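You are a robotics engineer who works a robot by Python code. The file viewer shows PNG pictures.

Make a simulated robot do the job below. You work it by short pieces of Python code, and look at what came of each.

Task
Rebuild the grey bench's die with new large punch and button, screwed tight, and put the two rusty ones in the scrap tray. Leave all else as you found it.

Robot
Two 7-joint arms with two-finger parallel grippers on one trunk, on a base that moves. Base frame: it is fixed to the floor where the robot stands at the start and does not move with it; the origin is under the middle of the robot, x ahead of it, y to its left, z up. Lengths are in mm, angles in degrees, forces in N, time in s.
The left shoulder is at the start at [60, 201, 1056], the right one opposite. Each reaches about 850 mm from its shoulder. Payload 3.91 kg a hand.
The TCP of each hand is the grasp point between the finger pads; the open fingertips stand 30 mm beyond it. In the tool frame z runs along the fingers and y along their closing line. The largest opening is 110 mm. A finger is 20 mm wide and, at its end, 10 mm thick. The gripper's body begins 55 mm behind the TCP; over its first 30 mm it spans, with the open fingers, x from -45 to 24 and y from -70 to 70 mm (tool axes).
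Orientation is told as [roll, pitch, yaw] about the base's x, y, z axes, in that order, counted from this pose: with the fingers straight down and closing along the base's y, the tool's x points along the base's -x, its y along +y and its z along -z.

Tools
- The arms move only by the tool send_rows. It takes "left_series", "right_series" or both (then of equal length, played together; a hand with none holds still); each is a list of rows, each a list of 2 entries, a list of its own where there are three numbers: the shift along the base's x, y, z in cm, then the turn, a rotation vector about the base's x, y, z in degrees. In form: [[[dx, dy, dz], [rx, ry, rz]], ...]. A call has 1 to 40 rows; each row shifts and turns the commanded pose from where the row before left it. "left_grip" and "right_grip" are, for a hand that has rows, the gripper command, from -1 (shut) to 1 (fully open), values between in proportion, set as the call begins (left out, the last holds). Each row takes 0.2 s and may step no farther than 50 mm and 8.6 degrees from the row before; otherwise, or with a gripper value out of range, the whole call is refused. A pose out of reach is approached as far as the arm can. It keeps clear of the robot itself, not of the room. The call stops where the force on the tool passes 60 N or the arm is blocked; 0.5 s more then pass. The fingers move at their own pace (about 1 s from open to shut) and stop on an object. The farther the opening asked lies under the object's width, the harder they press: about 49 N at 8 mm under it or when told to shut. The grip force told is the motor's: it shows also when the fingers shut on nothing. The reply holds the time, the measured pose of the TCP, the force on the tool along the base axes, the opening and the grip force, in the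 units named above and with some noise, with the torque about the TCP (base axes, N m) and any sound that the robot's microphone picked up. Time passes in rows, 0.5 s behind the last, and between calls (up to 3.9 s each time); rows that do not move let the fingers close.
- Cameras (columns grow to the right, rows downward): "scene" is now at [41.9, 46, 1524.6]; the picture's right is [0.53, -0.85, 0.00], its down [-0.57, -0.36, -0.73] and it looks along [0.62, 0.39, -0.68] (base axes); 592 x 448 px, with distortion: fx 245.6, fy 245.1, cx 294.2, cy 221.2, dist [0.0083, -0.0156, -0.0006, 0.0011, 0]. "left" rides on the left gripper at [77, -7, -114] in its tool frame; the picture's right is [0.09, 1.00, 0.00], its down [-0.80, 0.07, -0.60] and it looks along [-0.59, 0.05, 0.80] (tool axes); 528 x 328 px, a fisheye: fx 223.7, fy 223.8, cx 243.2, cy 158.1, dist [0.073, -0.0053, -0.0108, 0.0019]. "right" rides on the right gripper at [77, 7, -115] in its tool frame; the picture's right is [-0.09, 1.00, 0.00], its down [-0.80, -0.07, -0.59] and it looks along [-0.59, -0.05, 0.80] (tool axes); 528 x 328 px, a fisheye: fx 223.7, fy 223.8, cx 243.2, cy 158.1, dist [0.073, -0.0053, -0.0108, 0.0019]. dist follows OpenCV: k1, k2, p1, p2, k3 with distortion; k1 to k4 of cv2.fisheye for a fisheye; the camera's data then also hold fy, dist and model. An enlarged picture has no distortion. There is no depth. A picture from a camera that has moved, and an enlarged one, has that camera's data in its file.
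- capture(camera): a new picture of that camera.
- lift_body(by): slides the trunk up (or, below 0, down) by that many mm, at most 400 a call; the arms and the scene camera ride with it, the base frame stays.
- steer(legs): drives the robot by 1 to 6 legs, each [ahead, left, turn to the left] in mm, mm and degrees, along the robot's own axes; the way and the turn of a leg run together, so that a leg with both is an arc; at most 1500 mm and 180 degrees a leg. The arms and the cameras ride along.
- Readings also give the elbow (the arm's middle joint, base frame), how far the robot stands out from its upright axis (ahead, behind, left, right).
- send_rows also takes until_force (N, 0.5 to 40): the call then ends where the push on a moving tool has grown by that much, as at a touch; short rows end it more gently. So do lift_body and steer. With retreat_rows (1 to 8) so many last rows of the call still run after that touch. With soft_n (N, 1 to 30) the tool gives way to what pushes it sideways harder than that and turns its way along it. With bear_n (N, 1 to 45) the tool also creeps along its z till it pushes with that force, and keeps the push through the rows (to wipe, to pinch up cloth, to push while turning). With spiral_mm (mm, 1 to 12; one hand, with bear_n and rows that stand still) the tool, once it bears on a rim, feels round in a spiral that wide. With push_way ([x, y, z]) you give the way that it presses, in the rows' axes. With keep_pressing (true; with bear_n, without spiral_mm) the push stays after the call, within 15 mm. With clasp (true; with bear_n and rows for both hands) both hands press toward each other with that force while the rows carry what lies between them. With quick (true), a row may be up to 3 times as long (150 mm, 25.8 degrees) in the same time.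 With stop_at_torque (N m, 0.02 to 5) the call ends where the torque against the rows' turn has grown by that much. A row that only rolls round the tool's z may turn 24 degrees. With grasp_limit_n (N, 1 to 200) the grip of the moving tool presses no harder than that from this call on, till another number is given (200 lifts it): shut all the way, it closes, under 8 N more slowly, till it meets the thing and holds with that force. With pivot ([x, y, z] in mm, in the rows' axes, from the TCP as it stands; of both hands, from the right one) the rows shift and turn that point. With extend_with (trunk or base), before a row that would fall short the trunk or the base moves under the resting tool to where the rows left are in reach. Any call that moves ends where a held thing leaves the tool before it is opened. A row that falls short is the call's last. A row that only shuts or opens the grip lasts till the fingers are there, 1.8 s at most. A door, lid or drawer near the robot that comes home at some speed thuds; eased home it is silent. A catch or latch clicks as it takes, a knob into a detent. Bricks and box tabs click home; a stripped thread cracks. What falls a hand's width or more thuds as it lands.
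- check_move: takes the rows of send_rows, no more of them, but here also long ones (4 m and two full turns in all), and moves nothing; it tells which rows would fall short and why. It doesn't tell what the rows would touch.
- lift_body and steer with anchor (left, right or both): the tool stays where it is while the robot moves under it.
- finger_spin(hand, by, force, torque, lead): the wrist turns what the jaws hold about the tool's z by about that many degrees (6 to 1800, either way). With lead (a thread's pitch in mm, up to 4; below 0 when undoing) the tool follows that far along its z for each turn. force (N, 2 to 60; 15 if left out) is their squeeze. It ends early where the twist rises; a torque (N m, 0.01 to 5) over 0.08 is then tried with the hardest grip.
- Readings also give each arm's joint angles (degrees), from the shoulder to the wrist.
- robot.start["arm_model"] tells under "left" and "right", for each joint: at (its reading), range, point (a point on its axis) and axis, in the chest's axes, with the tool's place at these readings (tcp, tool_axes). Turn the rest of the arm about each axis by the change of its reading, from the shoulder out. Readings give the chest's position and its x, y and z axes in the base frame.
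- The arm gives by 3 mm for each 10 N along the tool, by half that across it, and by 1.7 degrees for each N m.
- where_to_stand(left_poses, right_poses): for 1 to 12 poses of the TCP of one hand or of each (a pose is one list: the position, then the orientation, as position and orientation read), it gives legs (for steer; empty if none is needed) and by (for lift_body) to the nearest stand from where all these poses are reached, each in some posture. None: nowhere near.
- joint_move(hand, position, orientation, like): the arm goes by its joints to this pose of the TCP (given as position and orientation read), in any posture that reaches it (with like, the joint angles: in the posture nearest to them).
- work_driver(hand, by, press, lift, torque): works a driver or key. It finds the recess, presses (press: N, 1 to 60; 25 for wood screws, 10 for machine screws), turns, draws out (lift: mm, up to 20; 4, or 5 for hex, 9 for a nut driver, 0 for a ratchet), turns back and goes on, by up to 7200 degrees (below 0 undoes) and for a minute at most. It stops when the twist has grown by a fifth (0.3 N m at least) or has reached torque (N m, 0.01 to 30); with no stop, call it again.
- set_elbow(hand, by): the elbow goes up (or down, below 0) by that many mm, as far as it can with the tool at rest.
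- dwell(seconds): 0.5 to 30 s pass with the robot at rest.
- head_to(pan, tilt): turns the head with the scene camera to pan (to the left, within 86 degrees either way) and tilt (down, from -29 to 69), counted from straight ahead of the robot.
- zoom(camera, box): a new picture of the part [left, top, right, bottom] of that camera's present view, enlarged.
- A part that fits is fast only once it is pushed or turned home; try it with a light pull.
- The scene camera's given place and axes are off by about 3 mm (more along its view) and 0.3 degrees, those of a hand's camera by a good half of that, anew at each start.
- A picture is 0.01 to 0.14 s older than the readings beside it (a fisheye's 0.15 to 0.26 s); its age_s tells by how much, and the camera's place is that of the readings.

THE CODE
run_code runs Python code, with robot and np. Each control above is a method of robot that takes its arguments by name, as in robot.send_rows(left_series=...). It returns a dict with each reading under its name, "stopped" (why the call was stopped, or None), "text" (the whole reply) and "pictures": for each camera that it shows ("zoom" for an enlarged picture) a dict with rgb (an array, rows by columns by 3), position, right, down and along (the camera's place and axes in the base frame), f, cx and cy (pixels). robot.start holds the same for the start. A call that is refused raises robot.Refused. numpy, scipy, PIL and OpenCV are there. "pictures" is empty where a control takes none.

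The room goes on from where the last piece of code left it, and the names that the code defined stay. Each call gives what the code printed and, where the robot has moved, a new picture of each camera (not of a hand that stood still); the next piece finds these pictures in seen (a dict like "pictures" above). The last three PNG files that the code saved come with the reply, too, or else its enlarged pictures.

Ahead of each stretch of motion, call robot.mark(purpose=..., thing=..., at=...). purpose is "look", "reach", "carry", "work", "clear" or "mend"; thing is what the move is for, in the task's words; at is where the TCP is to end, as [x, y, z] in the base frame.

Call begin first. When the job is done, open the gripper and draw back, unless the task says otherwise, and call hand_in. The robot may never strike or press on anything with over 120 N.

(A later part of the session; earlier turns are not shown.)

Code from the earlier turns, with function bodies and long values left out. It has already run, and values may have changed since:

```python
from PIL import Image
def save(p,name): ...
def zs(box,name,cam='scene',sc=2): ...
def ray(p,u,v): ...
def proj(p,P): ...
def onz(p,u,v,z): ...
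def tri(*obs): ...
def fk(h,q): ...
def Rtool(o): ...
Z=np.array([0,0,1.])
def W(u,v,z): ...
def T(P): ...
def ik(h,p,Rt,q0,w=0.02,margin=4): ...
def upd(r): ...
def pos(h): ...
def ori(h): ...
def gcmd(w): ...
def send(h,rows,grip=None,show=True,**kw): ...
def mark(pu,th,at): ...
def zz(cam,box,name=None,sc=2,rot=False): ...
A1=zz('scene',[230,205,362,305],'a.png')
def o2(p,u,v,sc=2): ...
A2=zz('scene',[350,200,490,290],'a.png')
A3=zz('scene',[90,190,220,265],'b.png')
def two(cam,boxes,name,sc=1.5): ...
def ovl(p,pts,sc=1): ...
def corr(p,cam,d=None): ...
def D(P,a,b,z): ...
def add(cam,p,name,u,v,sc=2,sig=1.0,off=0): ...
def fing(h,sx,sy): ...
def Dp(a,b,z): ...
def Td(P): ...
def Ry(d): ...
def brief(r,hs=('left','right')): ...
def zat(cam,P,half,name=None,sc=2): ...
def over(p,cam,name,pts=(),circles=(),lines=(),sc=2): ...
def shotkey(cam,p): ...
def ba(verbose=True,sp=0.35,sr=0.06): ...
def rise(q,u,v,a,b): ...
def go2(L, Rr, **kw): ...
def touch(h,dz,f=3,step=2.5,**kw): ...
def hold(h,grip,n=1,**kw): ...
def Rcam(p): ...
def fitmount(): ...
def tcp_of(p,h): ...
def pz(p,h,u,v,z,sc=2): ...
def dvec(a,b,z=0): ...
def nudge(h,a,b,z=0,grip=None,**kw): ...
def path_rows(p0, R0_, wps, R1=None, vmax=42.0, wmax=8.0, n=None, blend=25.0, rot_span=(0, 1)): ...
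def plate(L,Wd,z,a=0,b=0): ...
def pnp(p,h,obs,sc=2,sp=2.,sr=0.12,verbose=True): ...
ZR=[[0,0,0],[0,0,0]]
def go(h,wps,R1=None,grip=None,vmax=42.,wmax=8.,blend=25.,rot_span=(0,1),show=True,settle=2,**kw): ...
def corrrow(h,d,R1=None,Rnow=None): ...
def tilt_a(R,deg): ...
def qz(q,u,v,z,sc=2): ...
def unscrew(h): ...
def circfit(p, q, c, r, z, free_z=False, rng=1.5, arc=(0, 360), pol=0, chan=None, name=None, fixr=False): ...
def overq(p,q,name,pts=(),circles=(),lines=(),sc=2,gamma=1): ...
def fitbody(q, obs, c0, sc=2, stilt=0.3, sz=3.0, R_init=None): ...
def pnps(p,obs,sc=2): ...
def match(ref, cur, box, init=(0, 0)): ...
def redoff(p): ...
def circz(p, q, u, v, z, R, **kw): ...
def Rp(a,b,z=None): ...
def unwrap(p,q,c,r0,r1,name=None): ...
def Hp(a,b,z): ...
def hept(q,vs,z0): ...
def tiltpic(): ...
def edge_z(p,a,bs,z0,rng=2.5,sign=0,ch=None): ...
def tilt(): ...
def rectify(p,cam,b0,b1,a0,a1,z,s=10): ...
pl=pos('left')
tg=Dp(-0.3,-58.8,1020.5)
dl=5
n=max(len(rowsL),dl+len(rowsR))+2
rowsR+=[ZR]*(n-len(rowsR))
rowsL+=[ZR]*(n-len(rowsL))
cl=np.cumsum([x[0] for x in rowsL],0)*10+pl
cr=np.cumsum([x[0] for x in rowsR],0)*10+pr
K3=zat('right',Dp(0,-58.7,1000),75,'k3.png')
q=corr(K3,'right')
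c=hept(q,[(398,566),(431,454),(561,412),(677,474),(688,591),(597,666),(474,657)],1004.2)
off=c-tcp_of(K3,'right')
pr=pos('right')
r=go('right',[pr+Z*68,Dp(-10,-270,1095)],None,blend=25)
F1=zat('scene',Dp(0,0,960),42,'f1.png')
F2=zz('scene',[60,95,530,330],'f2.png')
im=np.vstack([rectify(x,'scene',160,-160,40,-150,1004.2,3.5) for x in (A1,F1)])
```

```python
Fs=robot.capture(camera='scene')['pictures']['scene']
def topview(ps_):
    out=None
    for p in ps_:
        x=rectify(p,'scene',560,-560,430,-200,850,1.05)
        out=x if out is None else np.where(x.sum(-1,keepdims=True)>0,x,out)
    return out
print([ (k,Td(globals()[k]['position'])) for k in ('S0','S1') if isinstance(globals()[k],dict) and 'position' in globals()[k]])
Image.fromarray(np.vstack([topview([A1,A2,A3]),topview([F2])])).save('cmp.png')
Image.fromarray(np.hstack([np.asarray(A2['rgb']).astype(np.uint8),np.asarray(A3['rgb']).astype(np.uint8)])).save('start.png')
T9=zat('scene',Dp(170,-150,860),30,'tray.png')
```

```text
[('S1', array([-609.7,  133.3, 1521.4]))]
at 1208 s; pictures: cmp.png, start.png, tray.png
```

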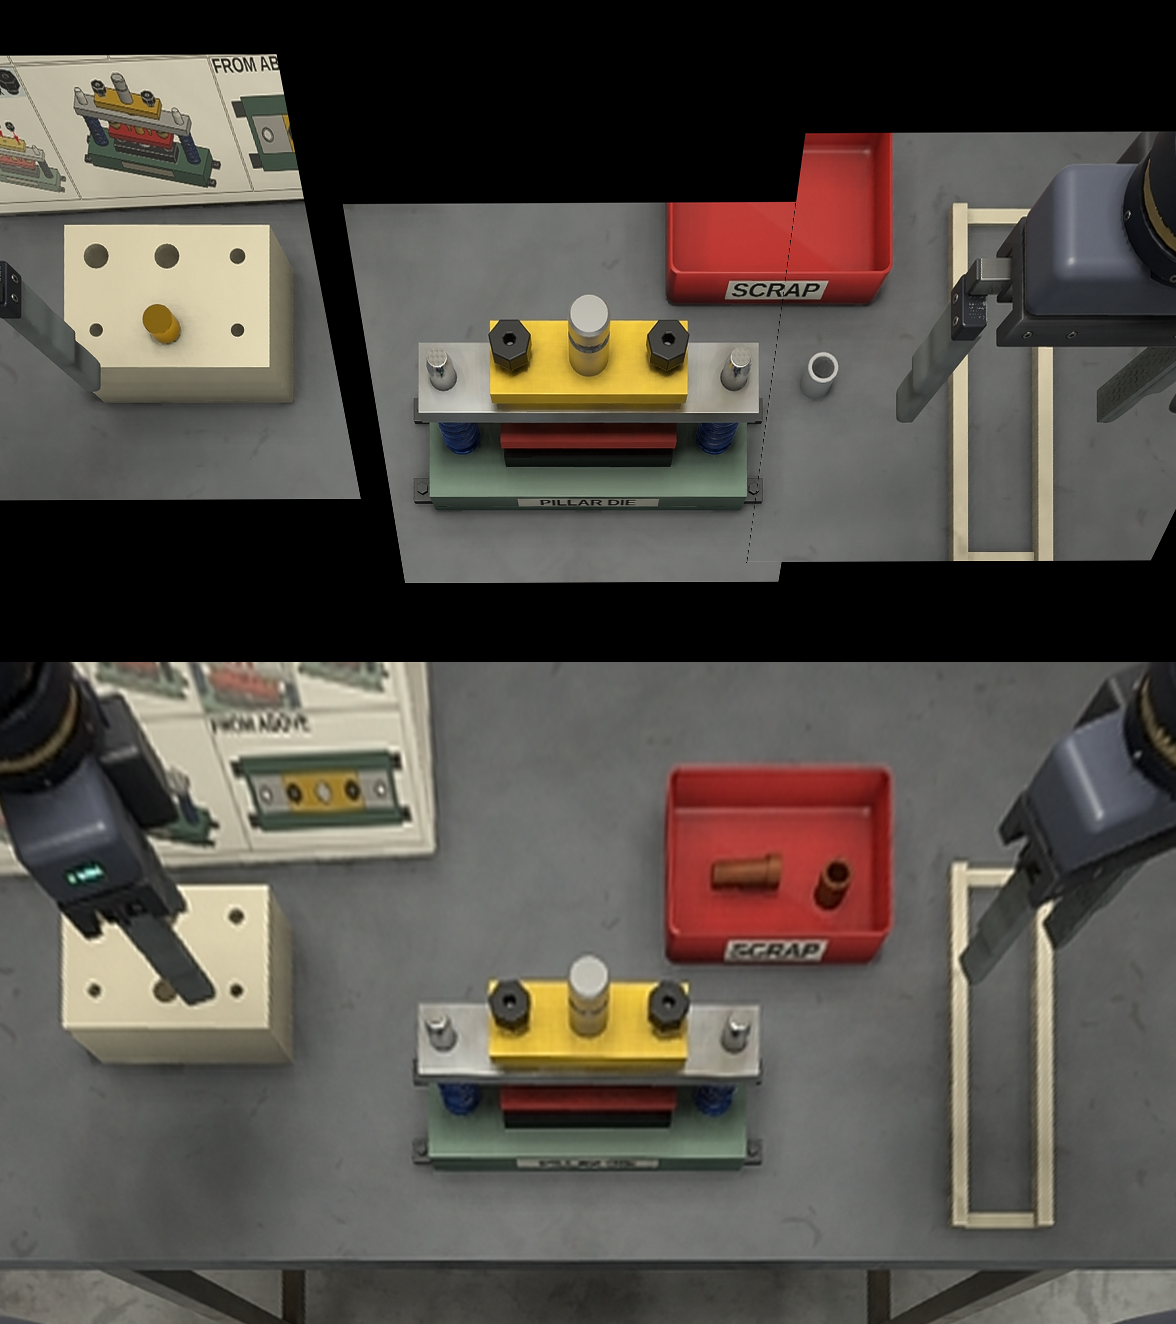

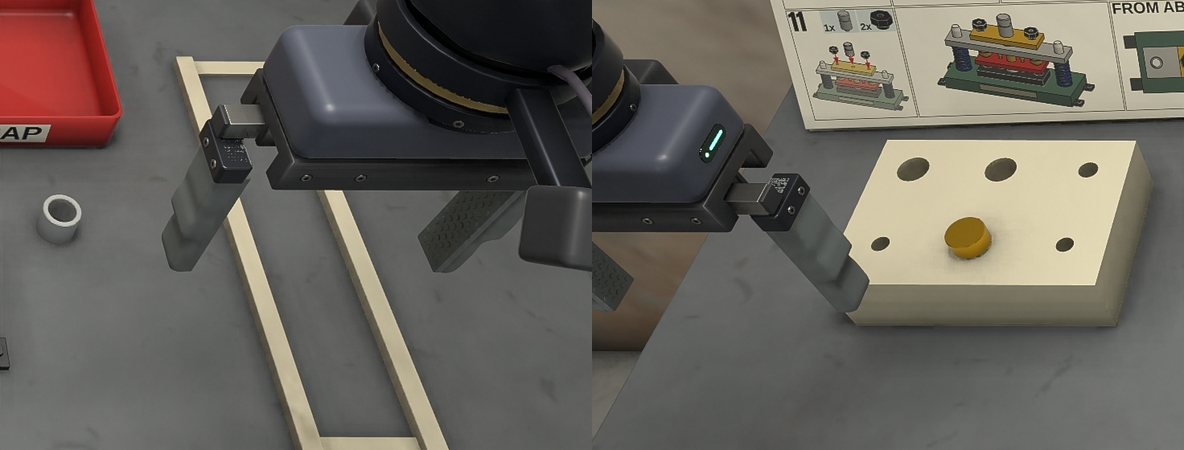

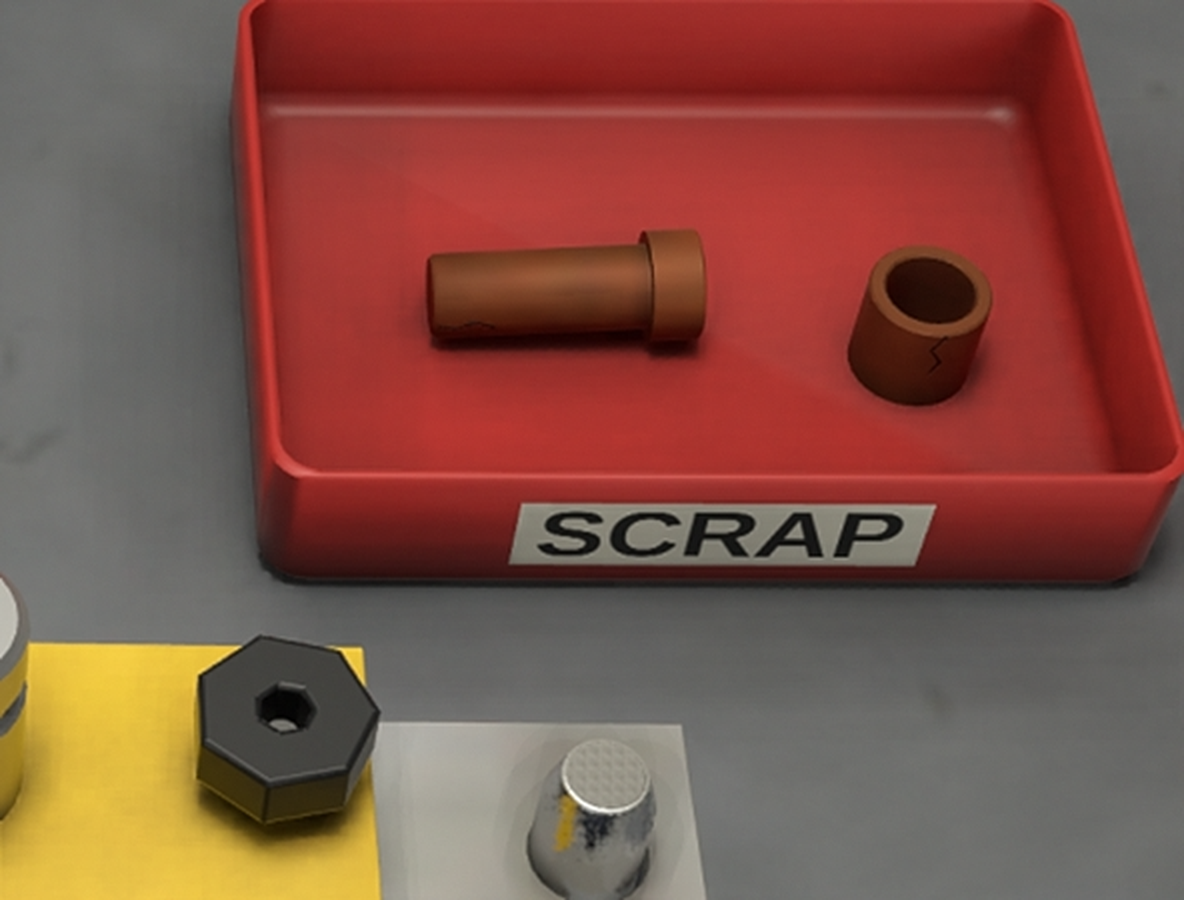

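Request:
hand_in()

```text
Handed in.
```

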